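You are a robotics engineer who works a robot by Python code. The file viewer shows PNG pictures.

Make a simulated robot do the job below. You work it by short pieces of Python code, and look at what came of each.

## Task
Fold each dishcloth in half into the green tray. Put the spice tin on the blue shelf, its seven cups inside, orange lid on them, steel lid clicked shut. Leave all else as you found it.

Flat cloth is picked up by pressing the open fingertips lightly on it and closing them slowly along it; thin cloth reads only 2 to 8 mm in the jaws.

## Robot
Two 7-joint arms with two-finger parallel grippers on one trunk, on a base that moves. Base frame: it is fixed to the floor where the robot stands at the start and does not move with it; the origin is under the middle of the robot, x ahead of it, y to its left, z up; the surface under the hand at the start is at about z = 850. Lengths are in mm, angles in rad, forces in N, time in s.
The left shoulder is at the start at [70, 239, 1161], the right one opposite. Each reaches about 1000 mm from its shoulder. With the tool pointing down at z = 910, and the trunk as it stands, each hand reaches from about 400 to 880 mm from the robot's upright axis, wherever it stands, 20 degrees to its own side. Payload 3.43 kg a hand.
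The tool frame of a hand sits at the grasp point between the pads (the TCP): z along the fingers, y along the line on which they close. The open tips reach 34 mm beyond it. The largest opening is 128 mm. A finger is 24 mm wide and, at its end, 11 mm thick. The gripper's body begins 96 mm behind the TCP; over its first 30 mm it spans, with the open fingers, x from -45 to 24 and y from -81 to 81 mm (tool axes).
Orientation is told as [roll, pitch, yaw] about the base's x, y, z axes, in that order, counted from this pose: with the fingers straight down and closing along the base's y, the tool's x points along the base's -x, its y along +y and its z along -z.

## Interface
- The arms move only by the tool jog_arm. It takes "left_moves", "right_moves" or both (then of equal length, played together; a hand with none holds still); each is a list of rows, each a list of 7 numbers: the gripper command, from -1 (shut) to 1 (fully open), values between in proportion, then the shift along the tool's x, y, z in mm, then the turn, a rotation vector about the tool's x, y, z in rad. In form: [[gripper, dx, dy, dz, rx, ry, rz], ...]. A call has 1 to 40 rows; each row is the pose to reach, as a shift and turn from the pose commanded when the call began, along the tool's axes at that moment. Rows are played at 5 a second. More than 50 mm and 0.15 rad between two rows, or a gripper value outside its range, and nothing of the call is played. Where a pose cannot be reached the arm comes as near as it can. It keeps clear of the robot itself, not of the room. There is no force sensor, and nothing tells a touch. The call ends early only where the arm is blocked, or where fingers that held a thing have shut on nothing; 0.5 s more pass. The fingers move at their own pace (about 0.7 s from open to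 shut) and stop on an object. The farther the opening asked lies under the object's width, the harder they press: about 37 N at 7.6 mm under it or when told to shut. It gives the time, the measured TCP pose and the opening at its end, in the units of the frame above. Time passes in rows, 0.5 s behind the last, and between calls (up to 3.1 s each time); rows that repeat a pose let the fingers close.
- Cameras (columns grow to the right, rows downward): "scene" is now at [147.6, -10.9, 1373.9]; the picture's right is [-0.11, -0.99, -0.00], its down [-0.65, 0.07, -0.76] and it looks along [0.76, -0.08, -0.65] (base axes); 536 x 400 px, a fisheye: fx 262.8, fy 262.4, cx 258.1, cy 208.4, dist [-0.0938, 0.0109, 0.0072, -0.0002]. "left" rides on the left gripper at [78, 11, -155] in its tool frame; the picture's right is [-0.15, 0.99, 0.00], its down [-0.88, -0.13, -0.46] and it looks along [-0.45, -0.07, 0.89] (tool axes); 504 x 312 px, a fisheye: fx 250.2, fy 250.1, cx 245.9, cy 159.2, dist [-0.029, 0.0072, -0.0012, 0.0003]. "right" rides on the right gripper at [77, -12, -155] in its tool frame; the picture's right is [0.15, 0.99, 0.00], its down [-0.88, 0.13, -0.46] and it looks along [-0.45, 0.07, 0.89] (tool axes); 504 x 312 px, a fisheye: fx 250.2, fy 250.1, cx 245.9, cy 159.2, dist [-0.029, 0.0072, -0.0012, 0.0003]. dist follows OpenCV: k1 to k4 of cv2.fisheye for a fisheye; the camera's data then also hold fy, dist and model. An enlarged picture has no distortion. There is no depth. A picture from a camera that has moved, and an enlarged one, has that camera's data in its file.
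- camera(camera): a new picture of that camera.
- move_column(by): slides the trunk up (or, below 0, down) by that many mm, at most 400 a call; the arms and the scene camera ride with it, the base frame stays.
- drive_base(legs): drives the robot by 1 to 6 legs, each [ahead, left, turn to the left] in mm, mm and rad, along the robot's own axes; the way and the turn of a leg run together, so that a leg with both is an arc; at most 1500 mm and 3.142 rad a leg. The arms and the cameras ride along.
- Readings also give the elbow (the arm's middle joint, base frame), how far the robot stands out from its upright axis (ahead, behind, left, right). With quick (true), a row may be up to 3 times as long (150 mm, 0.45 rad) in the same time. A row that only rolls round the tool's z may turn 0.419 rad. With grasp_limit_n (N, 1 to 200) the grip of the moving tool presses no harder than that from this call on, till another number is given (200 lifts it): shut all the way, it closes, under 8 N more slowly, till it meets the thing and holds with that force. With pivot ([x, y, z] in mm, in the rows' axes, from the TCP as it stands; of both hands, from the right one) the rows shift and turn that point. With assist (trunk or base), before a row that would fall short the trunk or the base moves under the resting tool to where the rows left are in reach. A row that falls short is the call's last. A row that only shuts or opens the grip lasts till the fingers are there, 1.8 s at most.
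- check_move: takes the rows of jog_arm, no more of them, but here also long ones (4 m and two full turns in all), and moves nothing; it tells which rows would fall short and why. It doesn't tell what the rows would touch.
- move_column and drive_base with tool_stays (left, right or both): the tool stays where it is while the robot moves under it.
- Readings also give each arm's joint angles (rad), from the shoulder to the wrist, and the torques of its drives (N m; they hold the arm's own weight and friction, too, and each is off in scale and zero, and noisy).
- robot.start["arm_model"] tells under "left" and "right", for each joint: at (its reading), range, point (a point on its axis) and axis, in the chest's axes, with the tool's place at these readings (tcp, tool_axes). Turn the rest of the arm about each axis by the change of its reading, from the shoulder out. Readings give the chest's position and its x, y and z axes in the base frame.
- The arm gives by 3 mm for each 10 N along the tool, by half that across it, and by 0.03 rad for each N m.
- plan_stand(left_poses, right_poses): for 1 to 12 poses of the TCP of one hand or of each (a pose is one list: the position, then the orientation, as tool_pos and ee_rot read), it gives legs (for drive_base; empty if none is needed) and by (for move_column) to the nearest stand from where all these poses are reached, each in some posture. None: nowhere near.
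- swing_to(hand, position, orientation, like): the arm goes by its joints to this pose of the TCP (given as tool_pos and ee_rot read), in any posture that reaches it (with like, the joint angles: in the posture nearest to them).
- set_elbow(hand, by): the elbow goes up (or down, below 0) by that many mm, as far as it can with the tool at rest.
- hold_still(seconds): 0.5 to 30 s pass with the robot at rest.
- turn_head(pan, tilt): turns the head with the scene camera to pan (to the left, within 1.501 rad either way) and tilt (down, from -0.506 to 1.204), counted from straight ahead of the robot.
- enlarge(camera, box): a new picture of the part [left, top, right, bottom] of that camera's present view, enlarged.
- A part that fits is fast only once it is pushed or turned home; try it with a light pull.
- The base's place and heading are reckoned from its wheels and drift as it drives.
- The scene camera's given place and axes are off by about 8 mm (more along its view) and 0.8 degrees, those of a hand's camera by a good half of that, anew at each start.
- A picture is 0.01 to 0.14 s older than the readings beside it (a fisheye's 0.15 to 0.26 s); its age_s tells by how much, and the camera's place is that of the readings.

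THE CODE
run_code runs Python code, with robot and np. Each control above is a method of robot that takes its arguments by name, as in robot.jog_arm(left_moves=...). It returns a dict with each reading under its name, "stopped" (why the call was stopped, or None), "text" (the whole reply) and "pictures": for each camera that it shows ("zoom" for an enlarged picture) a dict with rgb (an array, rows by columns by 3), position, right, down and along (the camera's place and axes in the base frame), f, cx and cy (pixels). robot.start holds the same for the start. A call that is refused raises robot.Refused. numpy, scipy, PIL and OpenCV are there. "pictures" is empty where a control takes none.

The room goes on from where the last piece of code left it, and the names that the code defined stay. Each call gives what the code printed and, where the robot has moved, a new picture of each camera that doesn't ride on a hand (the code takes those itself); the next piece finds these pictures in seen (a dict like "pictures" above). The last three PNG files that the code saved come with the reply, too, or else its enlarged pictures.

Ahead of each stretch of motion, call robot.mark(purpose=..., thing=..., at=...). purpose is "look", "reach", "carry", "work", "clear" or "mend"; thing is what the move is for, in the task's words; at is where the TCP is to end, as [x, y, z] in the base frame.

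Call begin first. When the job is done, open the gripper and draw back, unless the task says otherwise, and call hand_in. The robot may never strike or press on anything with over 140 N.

Request:
begin()

```text
The code runs in /workdir/runs/start0.
clock: 0.0
left_tool_pos: [506.9, 126.5, 1069.4]
left_ee_rot: [0.0, 0.002, 0.0]
left_grip_width: 128.2
left_joint angles: [1.81, 0.597, -1.457, 2.016, 1.857, -1.705, 1.45]
left_joint torques: [25.03, -2.09, 9.4, -3.39, 0.93, 0.08, -0.53]
left_elbow: [431.0, 453.0, 1253.0]
right_tool_pos: [461.0, -245.8, 1014.1]
right_ee_rot: [0.0, 0.0, 0.0]
right_grip_width: 128.2
right_joint angles: [1.712, 0.927, -1.456, 2.251, -1.363, 1.693, -1.799]
right_joint torques: [17.64, -1.24, 7.36, -2.22, 0.06, -0.12, -0.05]
right_elbow: [350.0, -563.0, 1205.0]
trunk travel left (down, up): [-641.0, 299.0]
robot x, y, heading: [-0.5, 1.2, 0.001]
stands out: [550.0, 300.0, 520.0, 640.0]
chest position: [4.5, -0.6, 1160.9]
chest axes: [[1.0, 0.0, -0.0039], [0.0, 1.0, 0.0005], [0.0039, -0.0005, 1.0]]
head pan, tilt: [-0.11, 0.702]
at 0 s; pictures: scene
```

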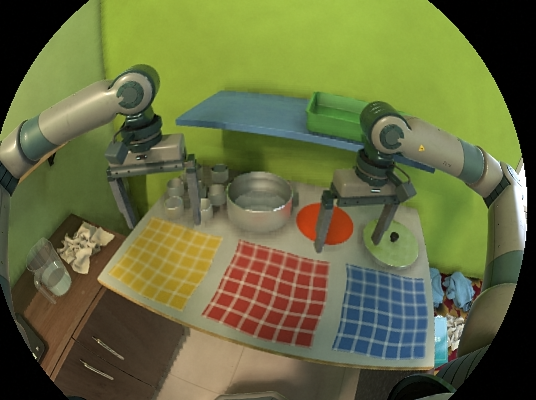

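```python
import json, os
from PIL import Image
s=robot.start
for k,v in s.items():
    if k not in('pictures','text'): print(k,v)
print({k:{a:b for a,b in v.items() if a!='rgb'} for k,v in s['pictures'].items()})
def save(p,name,scale=1):
    im=Image.fromarray(p['rgb'].astype(np.uint8))
    if scale!=1: im=im.resize((int(im.width*scale),int(im.height*scale)),Image.LANCZOS)
    im.save(name)
sc0=robot.camera(camera='scene')['pictures']['scene']
l0=robot.camera(camera='left')['pictures']['left']
r0=robot.camera(camera='right')['pictures']['right']
save(sc0,'s0.png',2.5); save(l0,'l0.png',2.5); save(r0,'r0.png',2.5)
print(os.getcwd())
```

```text
stopped None
clock 0.0
left_tool_pos [506.9, 126.5, 1069.4]
left_ee_rot [0.0, 0.002, 0.0]
left_grip_width 128.2
left_joint angles [1.81, 0.597, -1.457, 2.016, 1.857, -1.705, 1.45]
left_joint torques [25.03, -2.09, 9.4, -3.39, 0.93, 0.08, -0.53]
left_elbow [431.0, 453.0, 1253.0]
right_tool_pos [461.0, -245.8, 1014.1]
right_ee_rot [0.0, 0.0, 0.0]
right_grip_width 128.2
right_joint angles [1.712, 0.927, -1.456, 2.251, -1.363, 1.693, -1.799]
right_joint torques [17.64, -1.24, 7.36, -2.22, 0.06, -0.12, -0.05]
right_elbow [350.0, -563.0, 1205.0]
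trunk travel left (down, up) [-641.0, 299.0]
robot x, y, heading [-0.5, 1.2, 0.001]
stands out [550.0, 300.0, 520.0, 640.0]
chest position [4.5, -0.6, 1160.9]
chest axes [[1.0, 0.0, -0.0039], [0.0, 1.0, 0.0005], [0.0039, -0.0005, 1.0]]
head pan, tilt [-0.11, 0.702]
arm_model {'left': {'at': [1.81026, 0.5969, -1.45718, 2.01638, 1.85616, -1.70449, 1.45089], 'range': [[-1.15192, 2.96706], [-0.40143, 2.56563], [-2.56563, 2.56563], [0.03491, 2.51327], [-2.86234, 2.86234], [-2.00713, 2.00713], [-3.00197, 3.00197]], 'point': [[65.5, 163.9, 0.5], [65.5, 240.0, 0.5], [168.6, 312.3, 26.1], [426.1, 454.0, 93.8], [469.8, 353.1, 117.7], [496.9, 127.9, 148.6], [497.2, 127.9, 93.6]], 'axis': [[0.0, -1.0, 0.0005], [-0.241, 0.0005, 0.9705], [-0.8027, -0.5621, -0.1991], [0.3013, -0.0943, -0.9488], [-0.1184, 0.9837, -0.1353], [-0.9927, -0.1204, -0.0066], [-0.0068, 0.0012, 1.0]], 'slides': [False, False, False, False, False, False, False], 'tcp': [498.5, 127.6, -87.4], 'tool_axes': [[-1.0, -0.0008, -0.0068], [-0.0008, 1.0, -0.0013], [0.0068, -0.0012, -1.0]]}, 'right': {'at': [1.71182, 0.92694, -1.4563, 2.25165, -1.3638, 1.69227, -1.79856], 'range': [[-1.15192, 2.96706], [-0.40143, 2.56563], [-2.56563, 2.56563], [0.03491, 2.51327], [-2.86234, 2.86234], [-2.00713, 2.00713], [-3.00197, 3.00197]], 'point': [[65.5, -162.7, 0.7], [65.5, -238.8, 0.7], [141.8, -341.6, 11.9], [345.0, -562.0, 45.5], [400.1, -465.9, 65.5], [451.4, -244.5, 93.4], [451.8, -244.6, 38.4]], 'axis': [[0.0, -1.0, 0.0005], [0.1444, -0.0005, -0.9895], [0.594, -0.7997, 0.0871], [-0.2338, -0.068, 0.9699], [0.2242, 0.9669, 0.1218], [-0.9739, 0.2267, -0.007], [0.007, -0.0009, -1.0]], 'slides': [False, False, False, False, False, False, False], 'tcp': [453.0, -244.8, -142.6], 'tool_axes': [[-1.0, 0.0008, -0.007], [0.0008, 1.0, -0.0009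], [0.007, -0.0009, -1.0]]}}
{'scene': {'position': array([ 147.6,  -10.9, 1373.9]), 'right': array([-1.096e-01, -9.940e-01, -1.000e-04]), 'down': array([-0.6451,  0.0712, -0.7607]), 'along': array([ 0.7562, -0.0834, -0.649 ]), 'f': 262.8, 'cx': 258.1, 'cy': 208.4, 'fy': 262.4, 'dist': array([-0.0938,  0.0109,  0.0072, -0.0002]), 'model': 'fisheye', 'age_s': 0.216}, 'right': {'position': array([ 383.5, -256.7, 1170.3]), 'right': array([-1.449e-01,  9.895e-01,  9.000e-04]), 'down': array([0.881 , 0.1286, 0.4553]), 'along': array([ 0.4503,  0.0667, -0.8904]), 'f': 250.2, 'cx': 245.9, 'cy': 159.2, 'fy': 250.1, 'dist': array([-0.029 ,  0.0072, -0.0012,  0.0003]), 'model': 'fisheye', 'age_s': 0.205}, 'left': {'position': array([ 429.6,  138.5, 1225. ]), 'right': array([1.462e-01, 9.892e-01, 4.000e-04]), 'down': array([ 0.8809, -0.1304,  0.4548]), 'along': array([ 0.45  , -0.0661, -0.8906]), 'f': 250.2, 'cx': 245.9, 'cy': 159.2, 'fy': 250.1, 'dist': array([-0.029 ,  0.0072, -0.0012,  0.0003]), 'model': 'fisheye', 'age_s': 0.243}}
/workdir/runs/start0
at 0 s; pictures: s0.png, l0.png, r0.png
```

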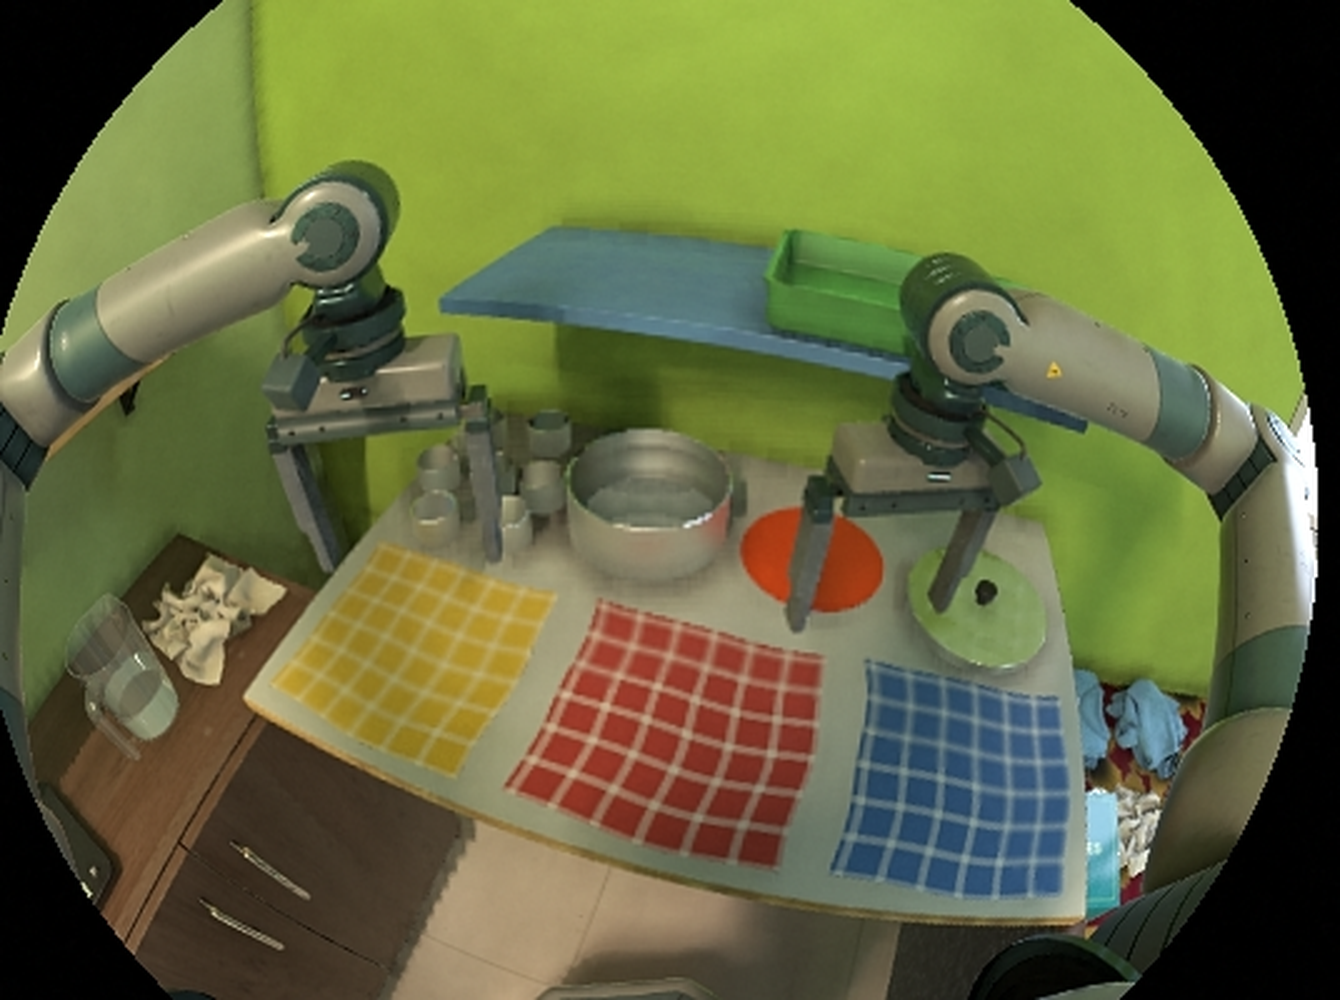

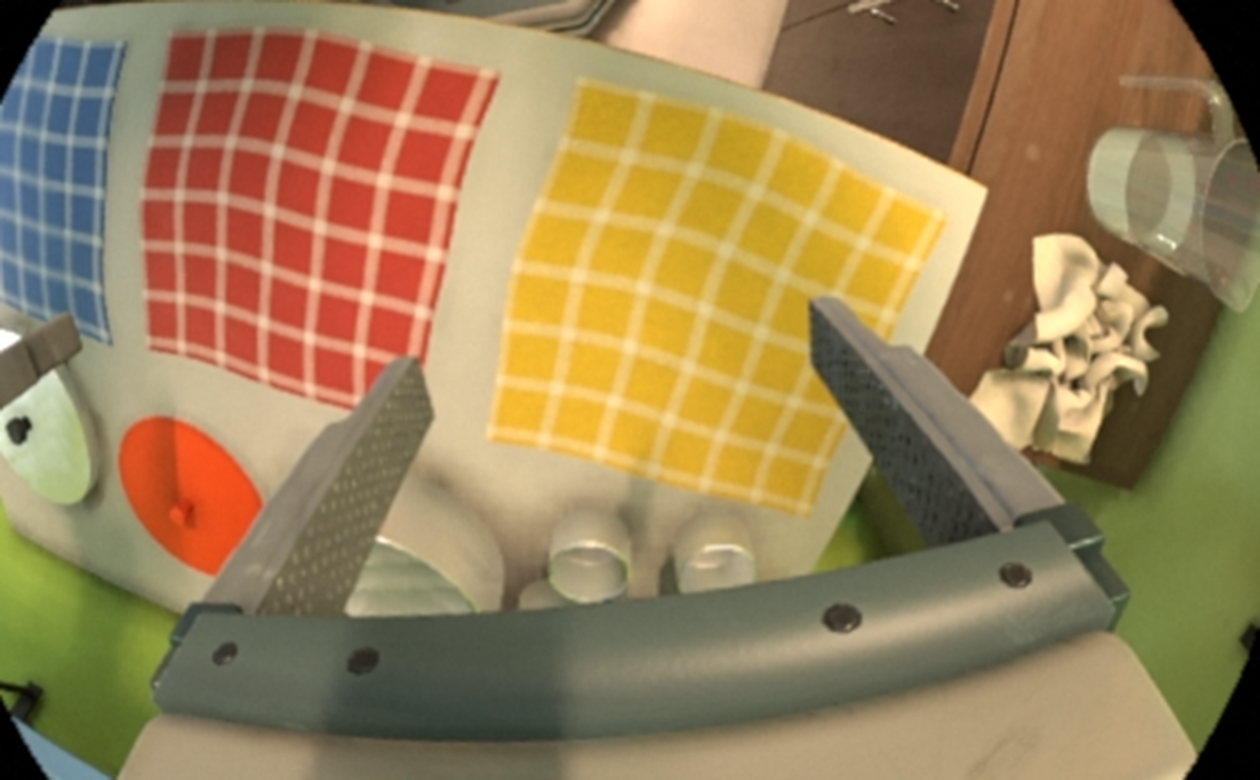

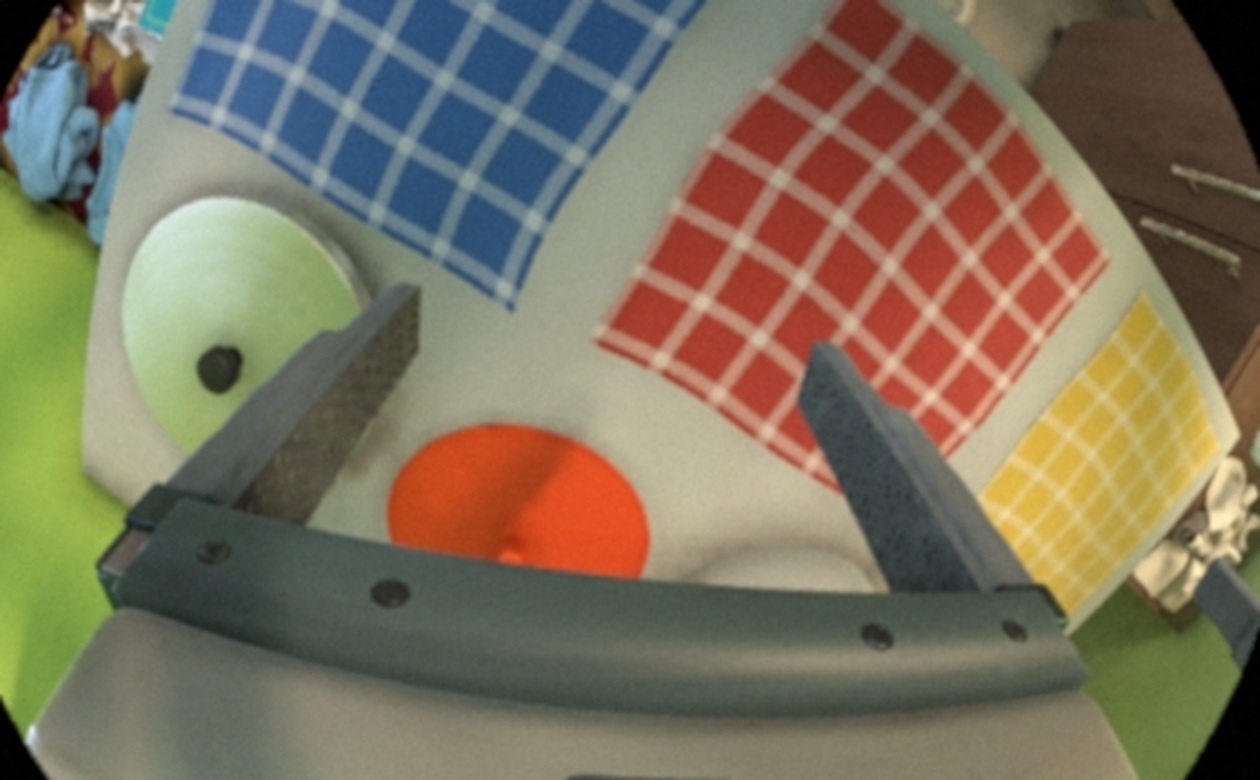

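```python
import cv2
from scipy.spatial.transform import Rotation as Rot
from scipy.optimize import least_squares
np.set_printoptions(suppress=True,precision=3,linewidth=150)
def ray(p,u,v):
    u=np.asarray(u,float);v=np.asarray(v,float)
    x=(u-p['cx'])/p['f']; y=(v-p['cy'])/p.get('fy',p['f'])
    if p.get('model')=='fisheye':
        td=np.hypot(x,y); k=p['dist']; t=td.copy()
        for _ in range(20):
            t2=t*t
            f=t*(1+k[0]*t2+k[1]*t2**2+k[2]*t2**3+k[3]*t2**4)-td
            d=1+3*k[0]*t2+5*k[1]*t2**2+7*k[2]*t2**3+9*k[3]*t2**4
            t=t-f/d
        s=np.sin(t)/np.maximum(td,1e-9)
        c=np.stack([x*s,y*s,np.cos(t)],-1)
    else:
        c=np.stack([x,y,np.ones_like(x)],-1); c/=np.linalg.norm(c,axis=-1,keepdims=True)
    M=np.stack([p['right'],p['down'],p['along']])
    return c@M
def proj(p,P):
    P=np.asarray(P,float)
    M=np.stack([p['right'],p['down'],p['along']])
    c=(P-p['position'])@M.T
    if p.get('model')=='fisheye':
        r=np.hypot(c[...,0],c[...,1]); t=np.arctan2(r,c[...,2]); k=p['dist'];t2=t*t
        td=t*(1+k[0]*t2+k[1]*t2**2+k[2]*t2**3+k[3]*t2**4)
        s=td/np.maximum(r,1e-9)
        return np.stack([p['cx']+p['f']*c[...,0]*s,p['cy']+p.get('fy',p['f'])*c[...,1]*s],-1)
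    return np.stack([p['cx']+p['f']*c[...,0]/c[...,2],p['cy']+p.get('fy',p['f'])*c[...,1]/c[...,2]],-1)
def onz(p,u,v,z):
    d=ray(p,u,v); t=(z-p['position'][2])/d[...,2]
    return p['position']+d*np.asarray(t)[...,None]
def tri(obs):
    A=np.zeros((3,3));b=np.zeros(3)
    for p,u,v in obs:
        d=ray(p,u,v);M=np.eye(3)-np.outer(d,d);A+=M;b+=M@p['position']
    X=np.linalg.solve(A,b)
    return X,[float(np.linalg.norm(np.cross(X-p['position'],ray(p,u,v)))) for p,u,v in obs]
def ortho(p,z,xr=(250,950),yr=(-650,550),s=1.0,grid=50,name=None):
    xs=np.arange(xr[1],xr[0],-1/s); ys=np.arange(yr[1],yr[0],-1/s)
    X,Y=np.meshgrid(xs,ys,indexing='ij')
    uv=proj(p,np.stack([X,Y,np.full_like(X,z)],-1)).astype(np.float32)
    im=cv2.remap(p['rgb'].astype(np.uint8),uv[...,0],uv[...,1],cv2.INTER_CUBIC)
    im=np.ascontiguousarray(im)
    if grid:
        ov=im.copy()
        for x in np.arange(np.ceil(xr[0]/grid)*grid,xr[1],grid):
            r=int(round((xr[1]-x)*s)); cv2.line(ov,(0,r),(im.shape[1],r),(0,0,0),1); cv2.putText(im,str(int(x)),(2,r-2),0,0.4,(255,255,255),1);cv2.putText(ov,str(int(x)),(2,r-2),0,0.4,(255,255,255),1)
        for y in np.arange(np.ceil(yr[0]/grid)*grid,yr[1],grid):
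            c=int(round((yr[1]-y)*s)); cv2.line(ov,(c,0),(c,im.shape[0]),(0,0,0),1); cv2.putText(im,str(int(y)),(c+2,12),0,0.4,(255,255,255),1);cv2.putText(ov,str(int(y)),(c+2,12),0,0.4,(255,255,255),1)
        im=cv2.addWeighted(im,0.7,ov,0.3,0)
    if name: Image.fromarray(im).save(name)
    return im
def zoom(cam,box,name=None):
    p=robot.enlarge(camera=cam,box=box)['pictures']['zoom']
    if name: save(p,name)
    return p
z1=zoom('scene',[150,140,310,250],'z1.png')
z2=zoom('scene',[280,175,440,285],'z2.png')
z3=zoom('scene',[165,70,445,190],'z3.png')
print(z1['rgb'].shape,{a:b for a,b in z1.items() if a!='rgb'})
```

```text
(536, 536, 3) {'position': array([ 147.6,  -10.9, 1373.9]), 'right': array([-0.11 , -0.994, -0.   ]), 'down': array([-0.645,  0.071, -0.761]), 'along': array([ 0.756, -0.083, -0.649]), 'f': 803.4, 'cx': 369.2, 'cy': 315.3, 'age_s': 0.216}
at 0 s; pictures: z1.png, z2.png, z3.png
```

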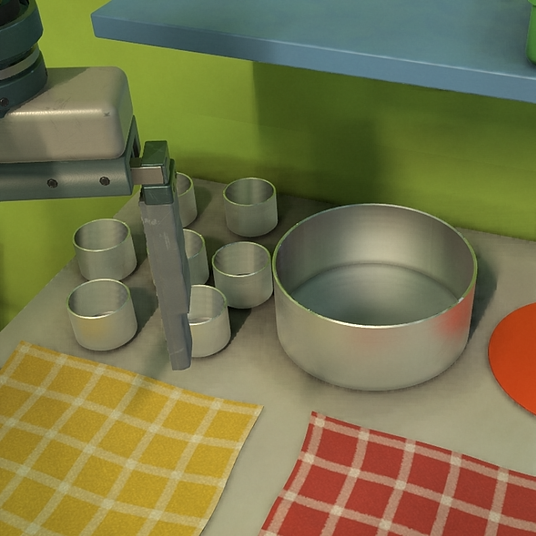

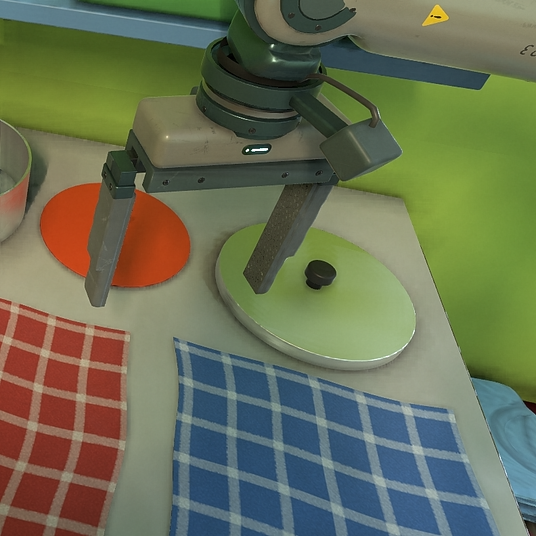

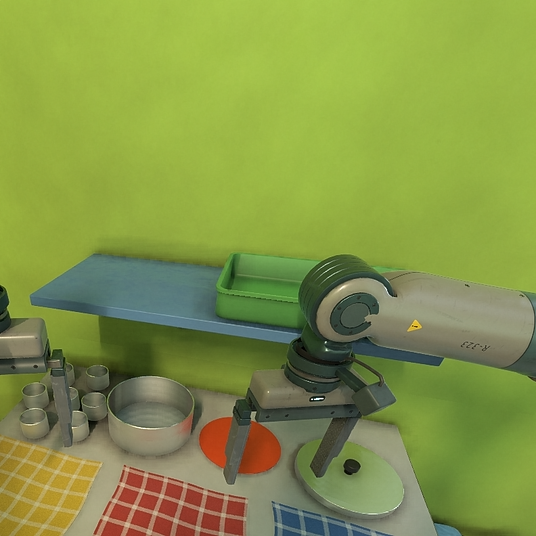

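```python
ortho(sc0,850,name='o_s.png',s=1.1);ortho(l0,850,name='o_l.png',s=1.1);ortho(r0,850,name='o_r.png',s=1.1);
```

```text
at 0 s; pictures: o_s.png, o_l.png, o_r.png
```

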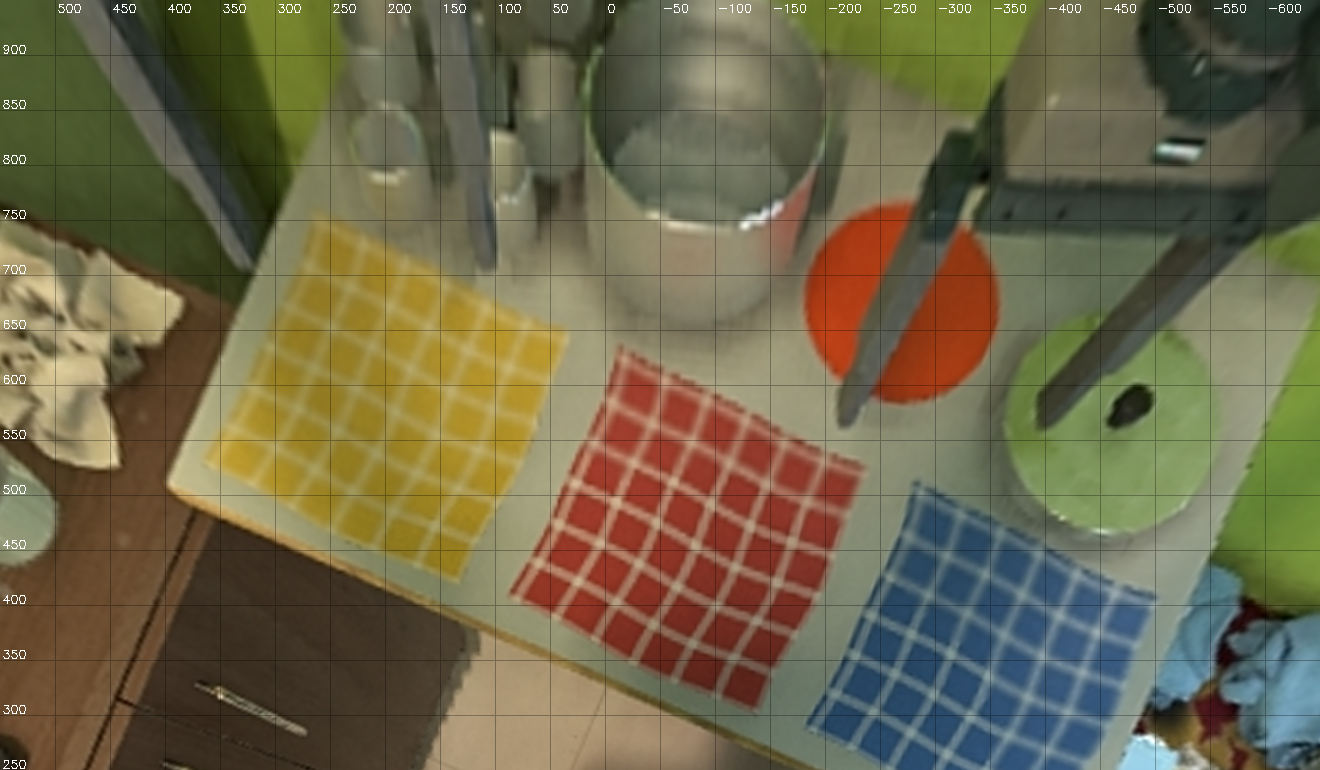

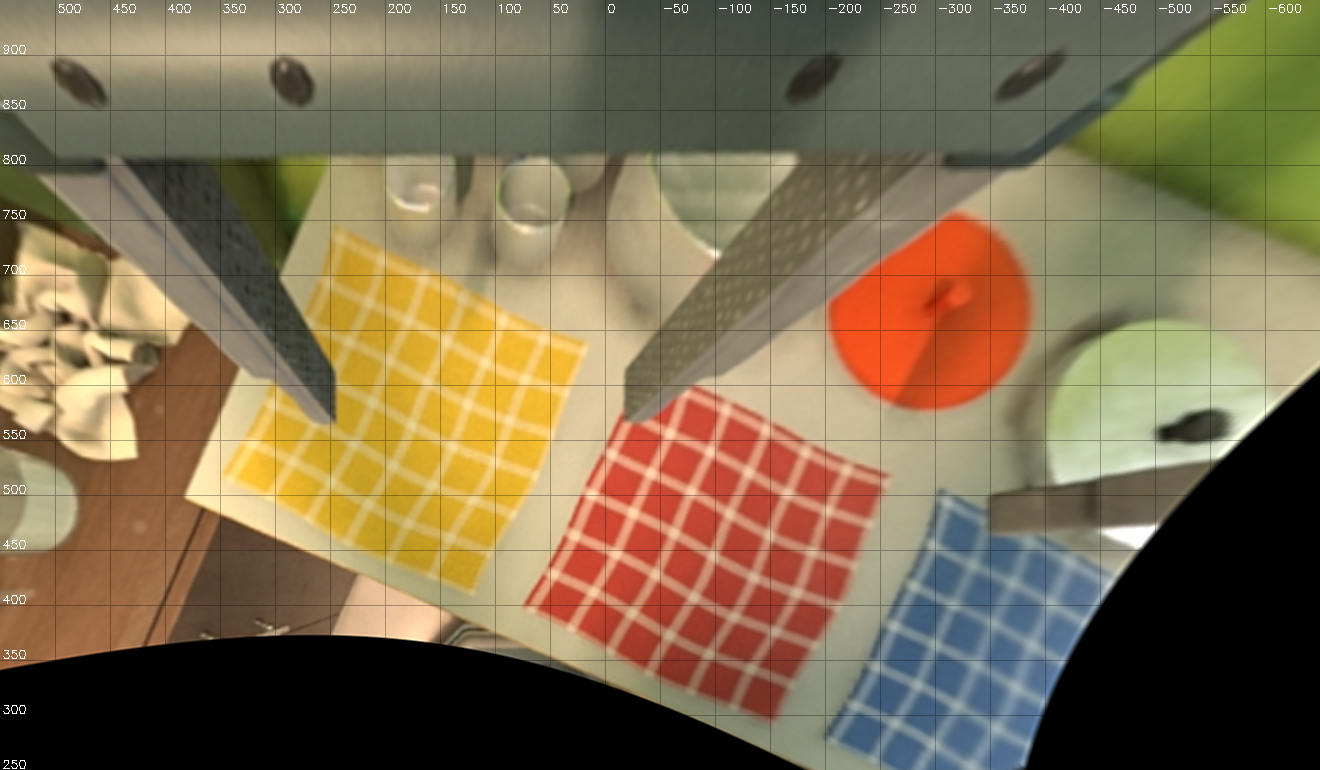

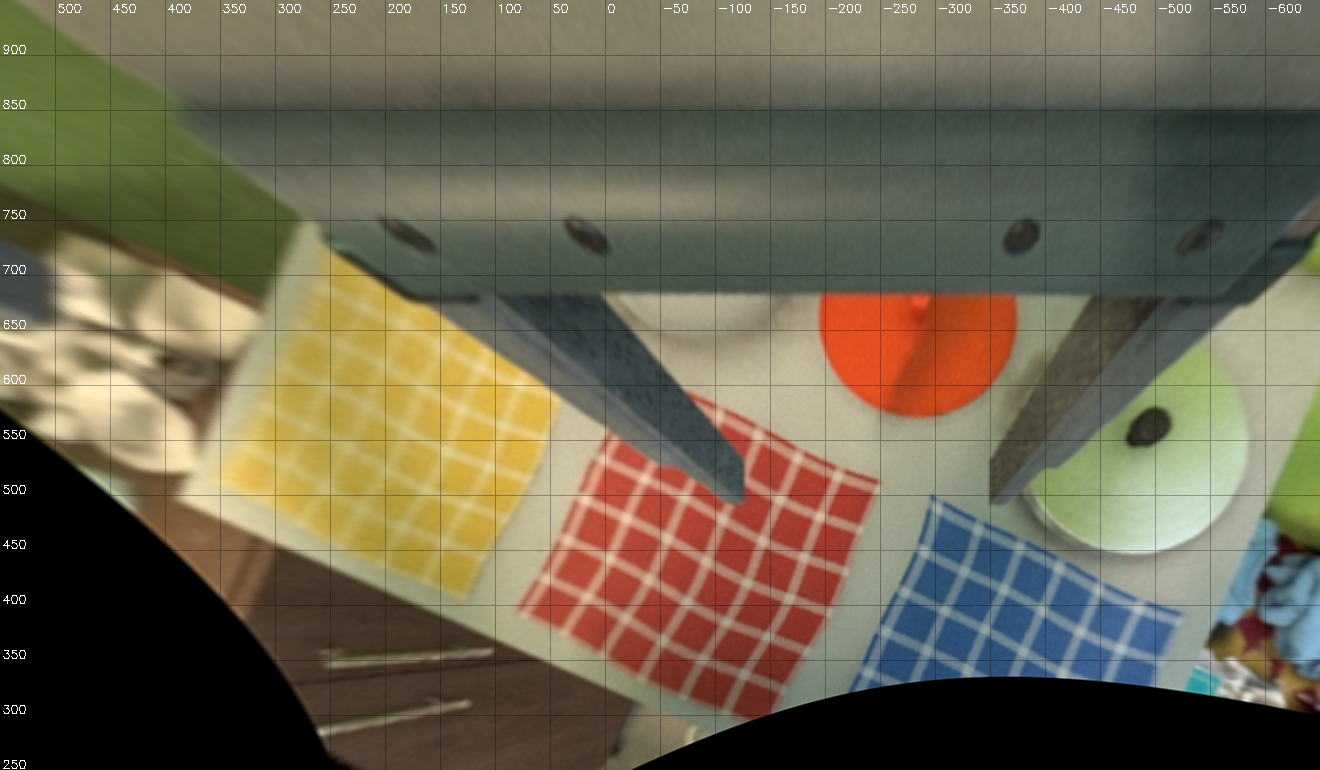

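```python
za=zoom('scene',[158,155,232,229]); save(za,'za.png',2)
zb=zoom('scene',[218,160,302,244]); save(zb,'zb.png',2)
zc=zoom('scene',[352,205,428,281]); save(zc,'zc.png',2)
```

```text
at 0 s; pictures: za.png, zb.png, zc.png
```

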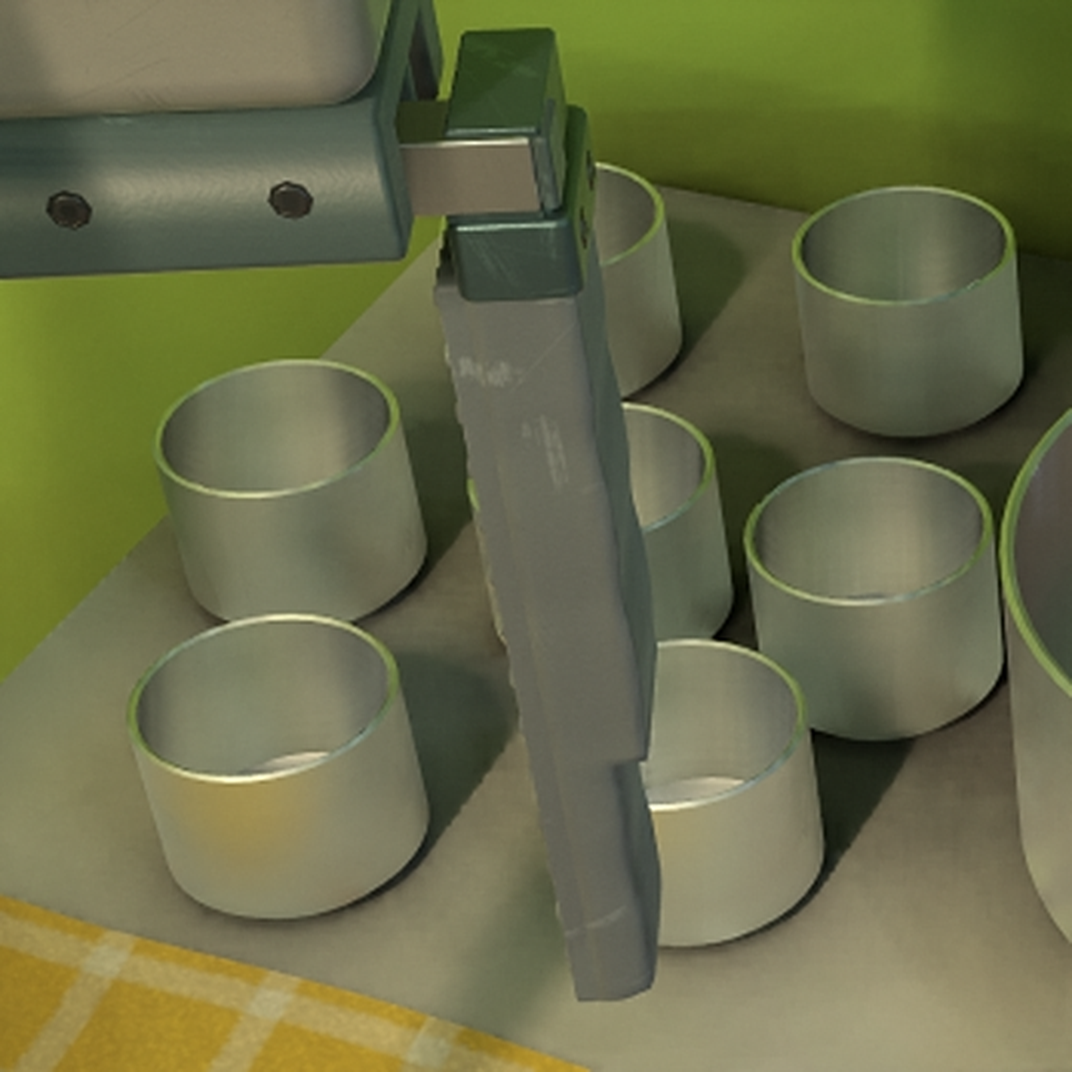

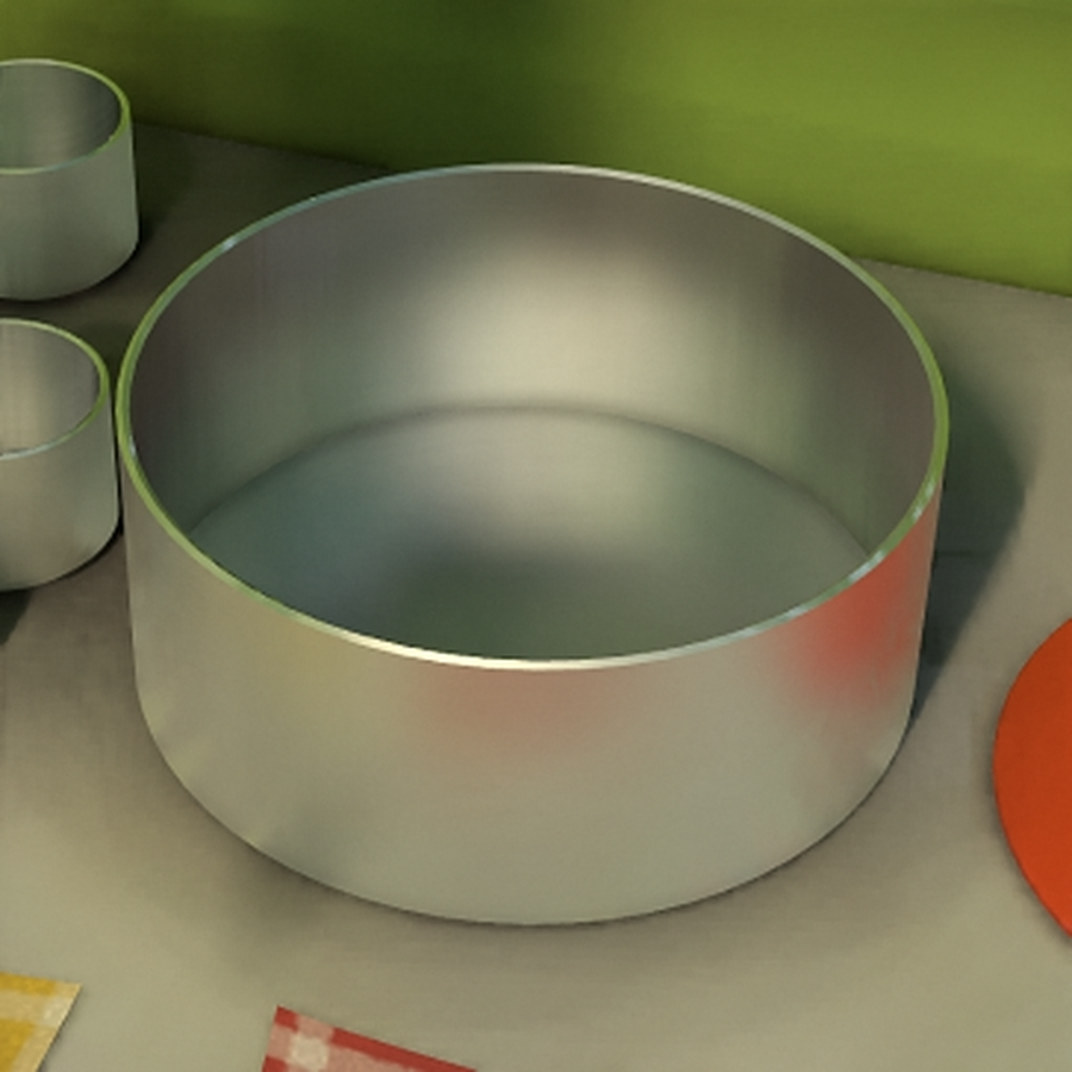

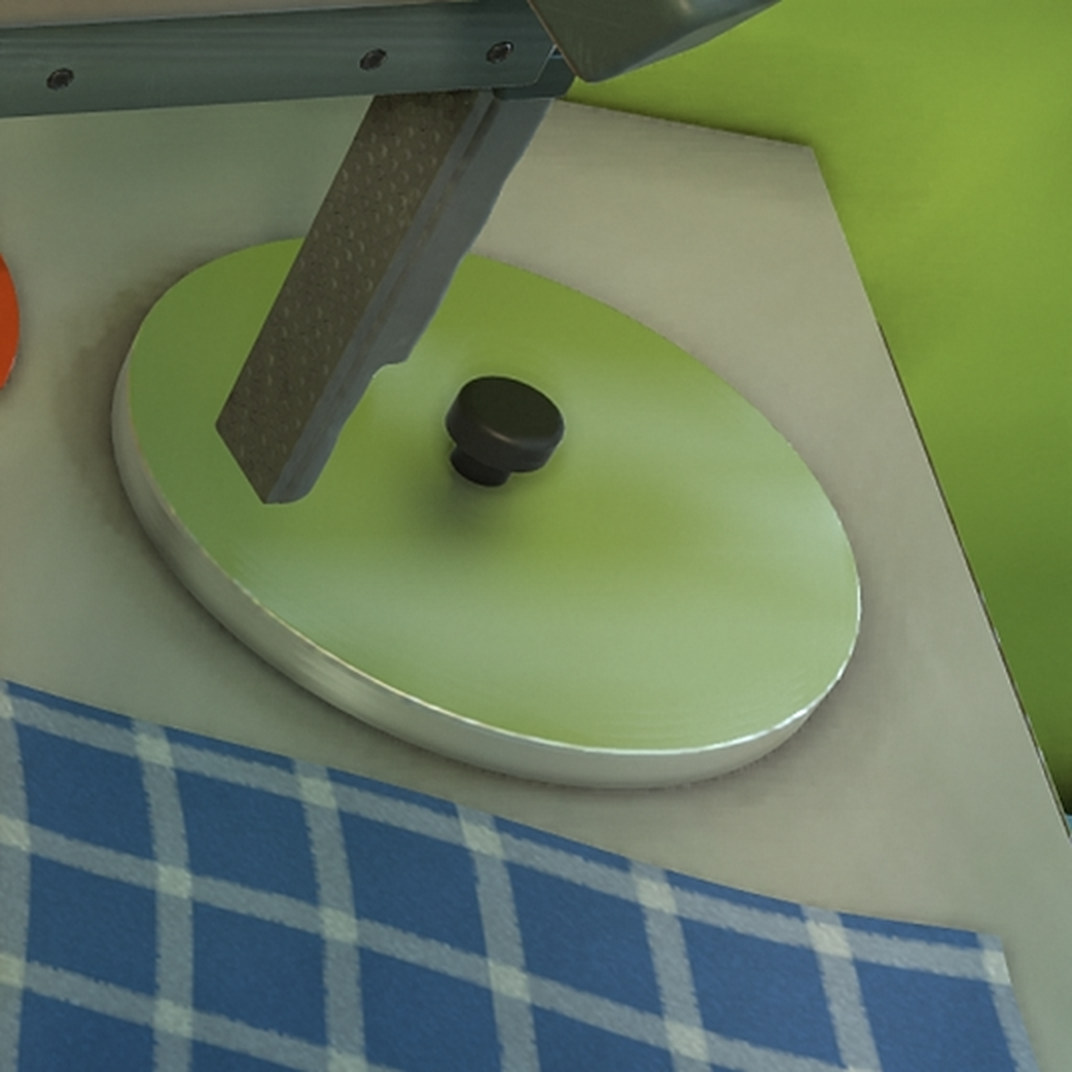

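```python
zd=zoom('left',[35,155,115,235]); save(zd,'zd.png',2)
ze=zoom('right',[35,70,160,195]); save(ze,'ze.png',2)
zf=zoom('scene',[295,75,440,185]); save(zf,'zf.png',2)
```

```text
at 0 s; pictures: zd.png, ze.png, zf.png
```

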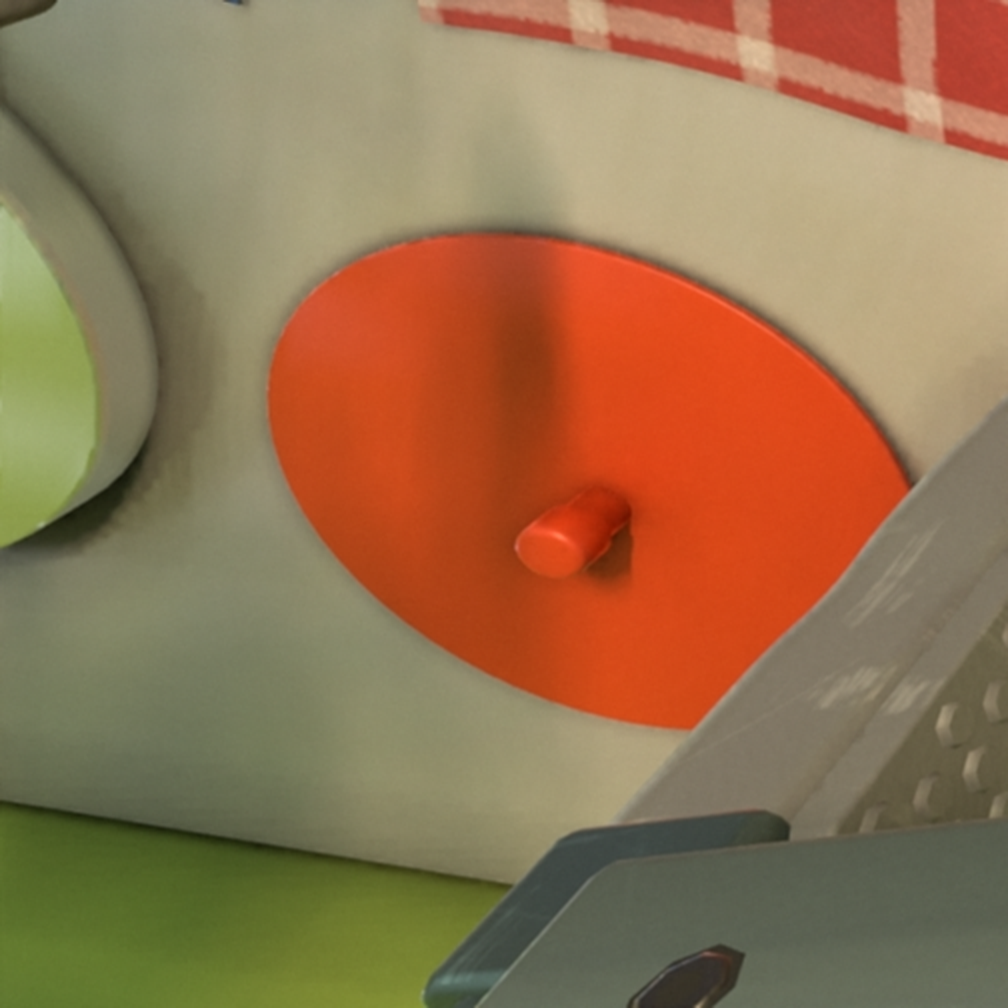

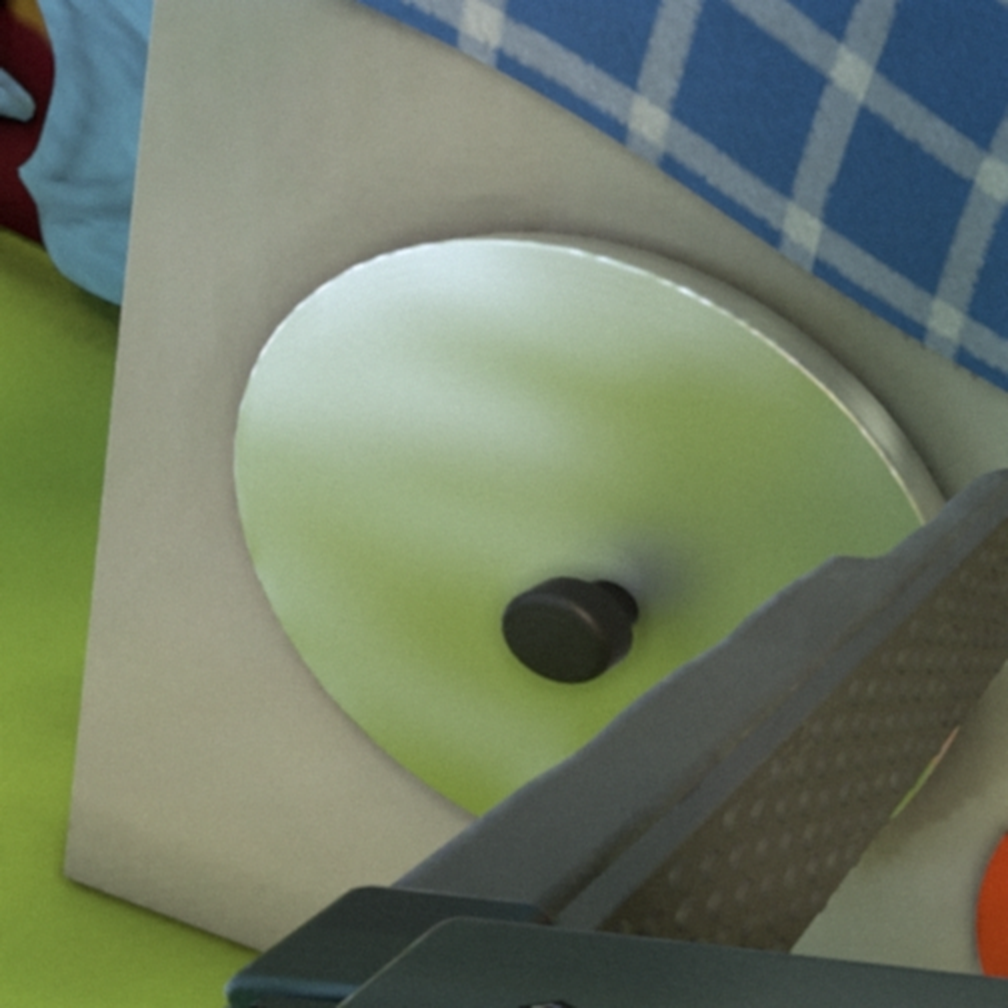

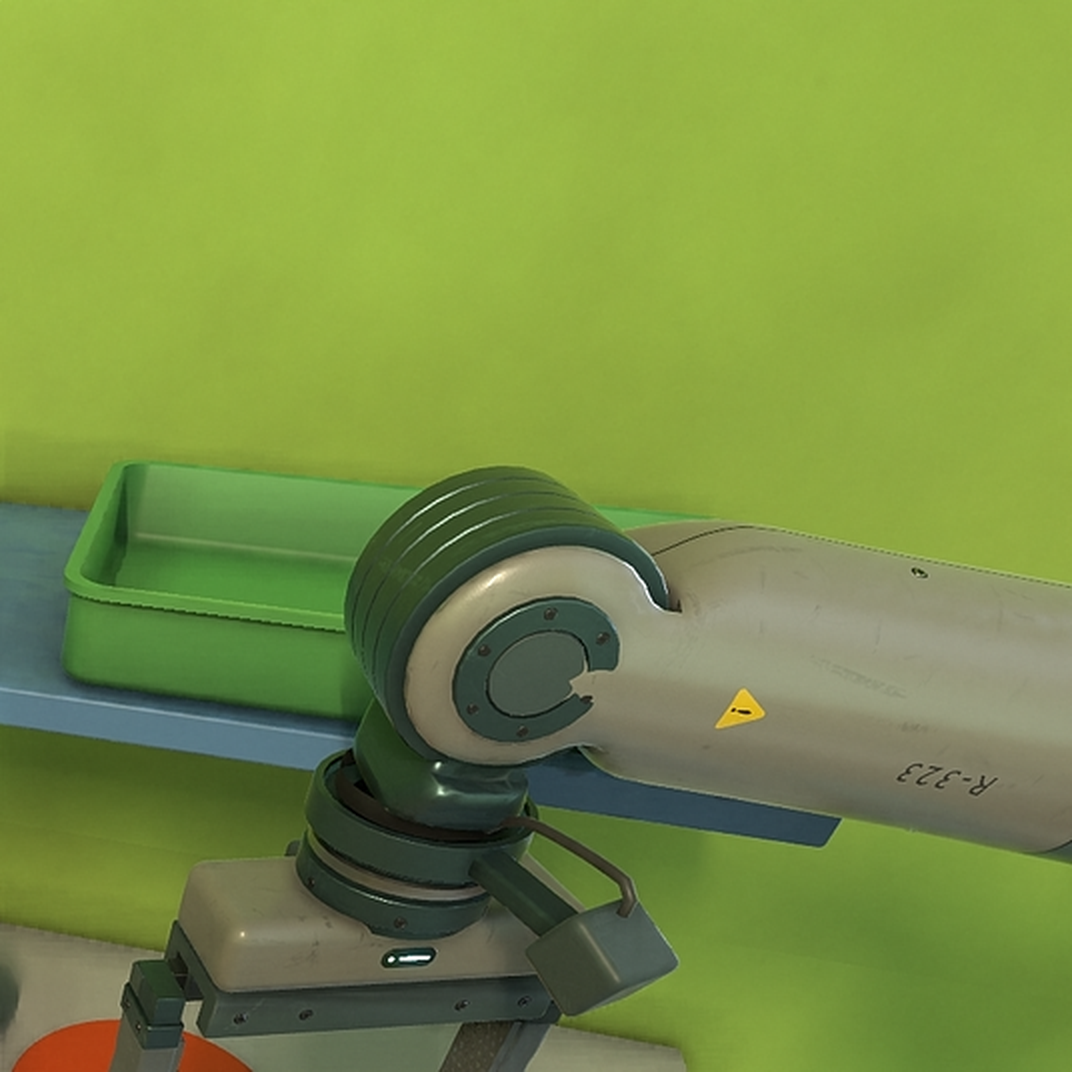

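```python
R0=np.diag([-1.,1.,-1.])
def Rtool(rpy): return Rot.from_euler('xyz',rpy).as_matrix()@R0
st=robot.start
def toolpose(r,h): return np.array(r[h+'_tool_pos'],float),Rtool(r[h+'_ee_rot'])
from PIL import ImageDraw
def zoom_at(cam,base,P,half,name=None):
    uv=proj(base,P); W,H=base['rgb'].shape[1],base['rgb'].shape[0]
    u=float(np.clip(uv[0],half,W-half));v=float(np.clip(uv[1],half,H-half))
    return zoom(cam,[int(u-half),int(v-half),int(u+half),int(v+half)],name)
def annot(p,pts=(),scale=2,lines=(),grid=0,col=(255,0,255)):
    im=Image.fromarray(p['rgb'].astype(np.uint8)); im=im.resize((int(im.width*scale),int(im.height*scale)),Image.BICUBIC)
    d=ImageDraw.Draw(im)
    for P in pts:
        u,v=(proj(p,P)+0.5)*scale-0.5
        d.line([u-4,v,u+4,v],fill=col);d.line([u,v-4,u,v+4],fill=col)
    for L in lines:
        q=(proj(p,np.array(L))+0.5)*scale-0.5
        d.line([tuple(x) for x in q],fill=col)
    return im
def montage(ims,name,cols=2):
    w=max(i.width for i in ims);h=max(i.height for i in ims)
    M=Image.new('RGB',(w*cols,h*((len(ims)+cols-1)//cols)))
    for k,i in enumerate(ims): M.paste(i,((k%cols)*w,(k//cols)*h))
    M.save(name)
FZ={}
ims=[]
for h,b in(('left',l0),('right',r0)):
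    T,R=toolpose(st,h)
    for sy in(-1,1):
        c=T+R@np.array([0,sy*66,30])
        p=zoom_at(h,b,c,26);FZ[h,h,sy]=p
        ims.append(annot(p,[T+R@np.array([sx*12,sy*y,34]) for sx in(-1,1) for y in(64.1,75.1)],1))
montage(ims,'m1.png')
ims=[]
for h in('left','right'):
    T,R=toolpose(st,h)
    for sy in(-1,1):
        c=T+R@np.array([0,sy*66,30])
        p=zoom_at('scene',sc0,c,22);FZ['scene',h,sy]=p
        ims.append(annot(p,[T+R@np.array([sx*12,sy*y,34]) for sx in(-1,1) for y in(64.1,75.1)],1))
montage(ims,'m2.png')
print([(k,v['rgb'].shape,v['f']) for k,v in FZ.items()])
```

```text
[(('left', 'left', -1), (504, 504, 3), 1880.1), (('left', 'left', 1), (504, 504, 3), 1880.1), (('right', 'right', -1), (504, 504, 3), 1880.1), (('right', 'right', 1), (504, 504, 3), 1880.1), (('scene', 'left', -1), (536, 536, 3), 1999.5), (('scene', 'left', 1), (536, 536, 3), 1999.5), (('scene', 'right', -1), (536, 536, 3), 1999.5), (('scene', 'right', 1), (536, 536, 3), 1999.5)]
at 0 s; pictures: m1.png, m2.png
```

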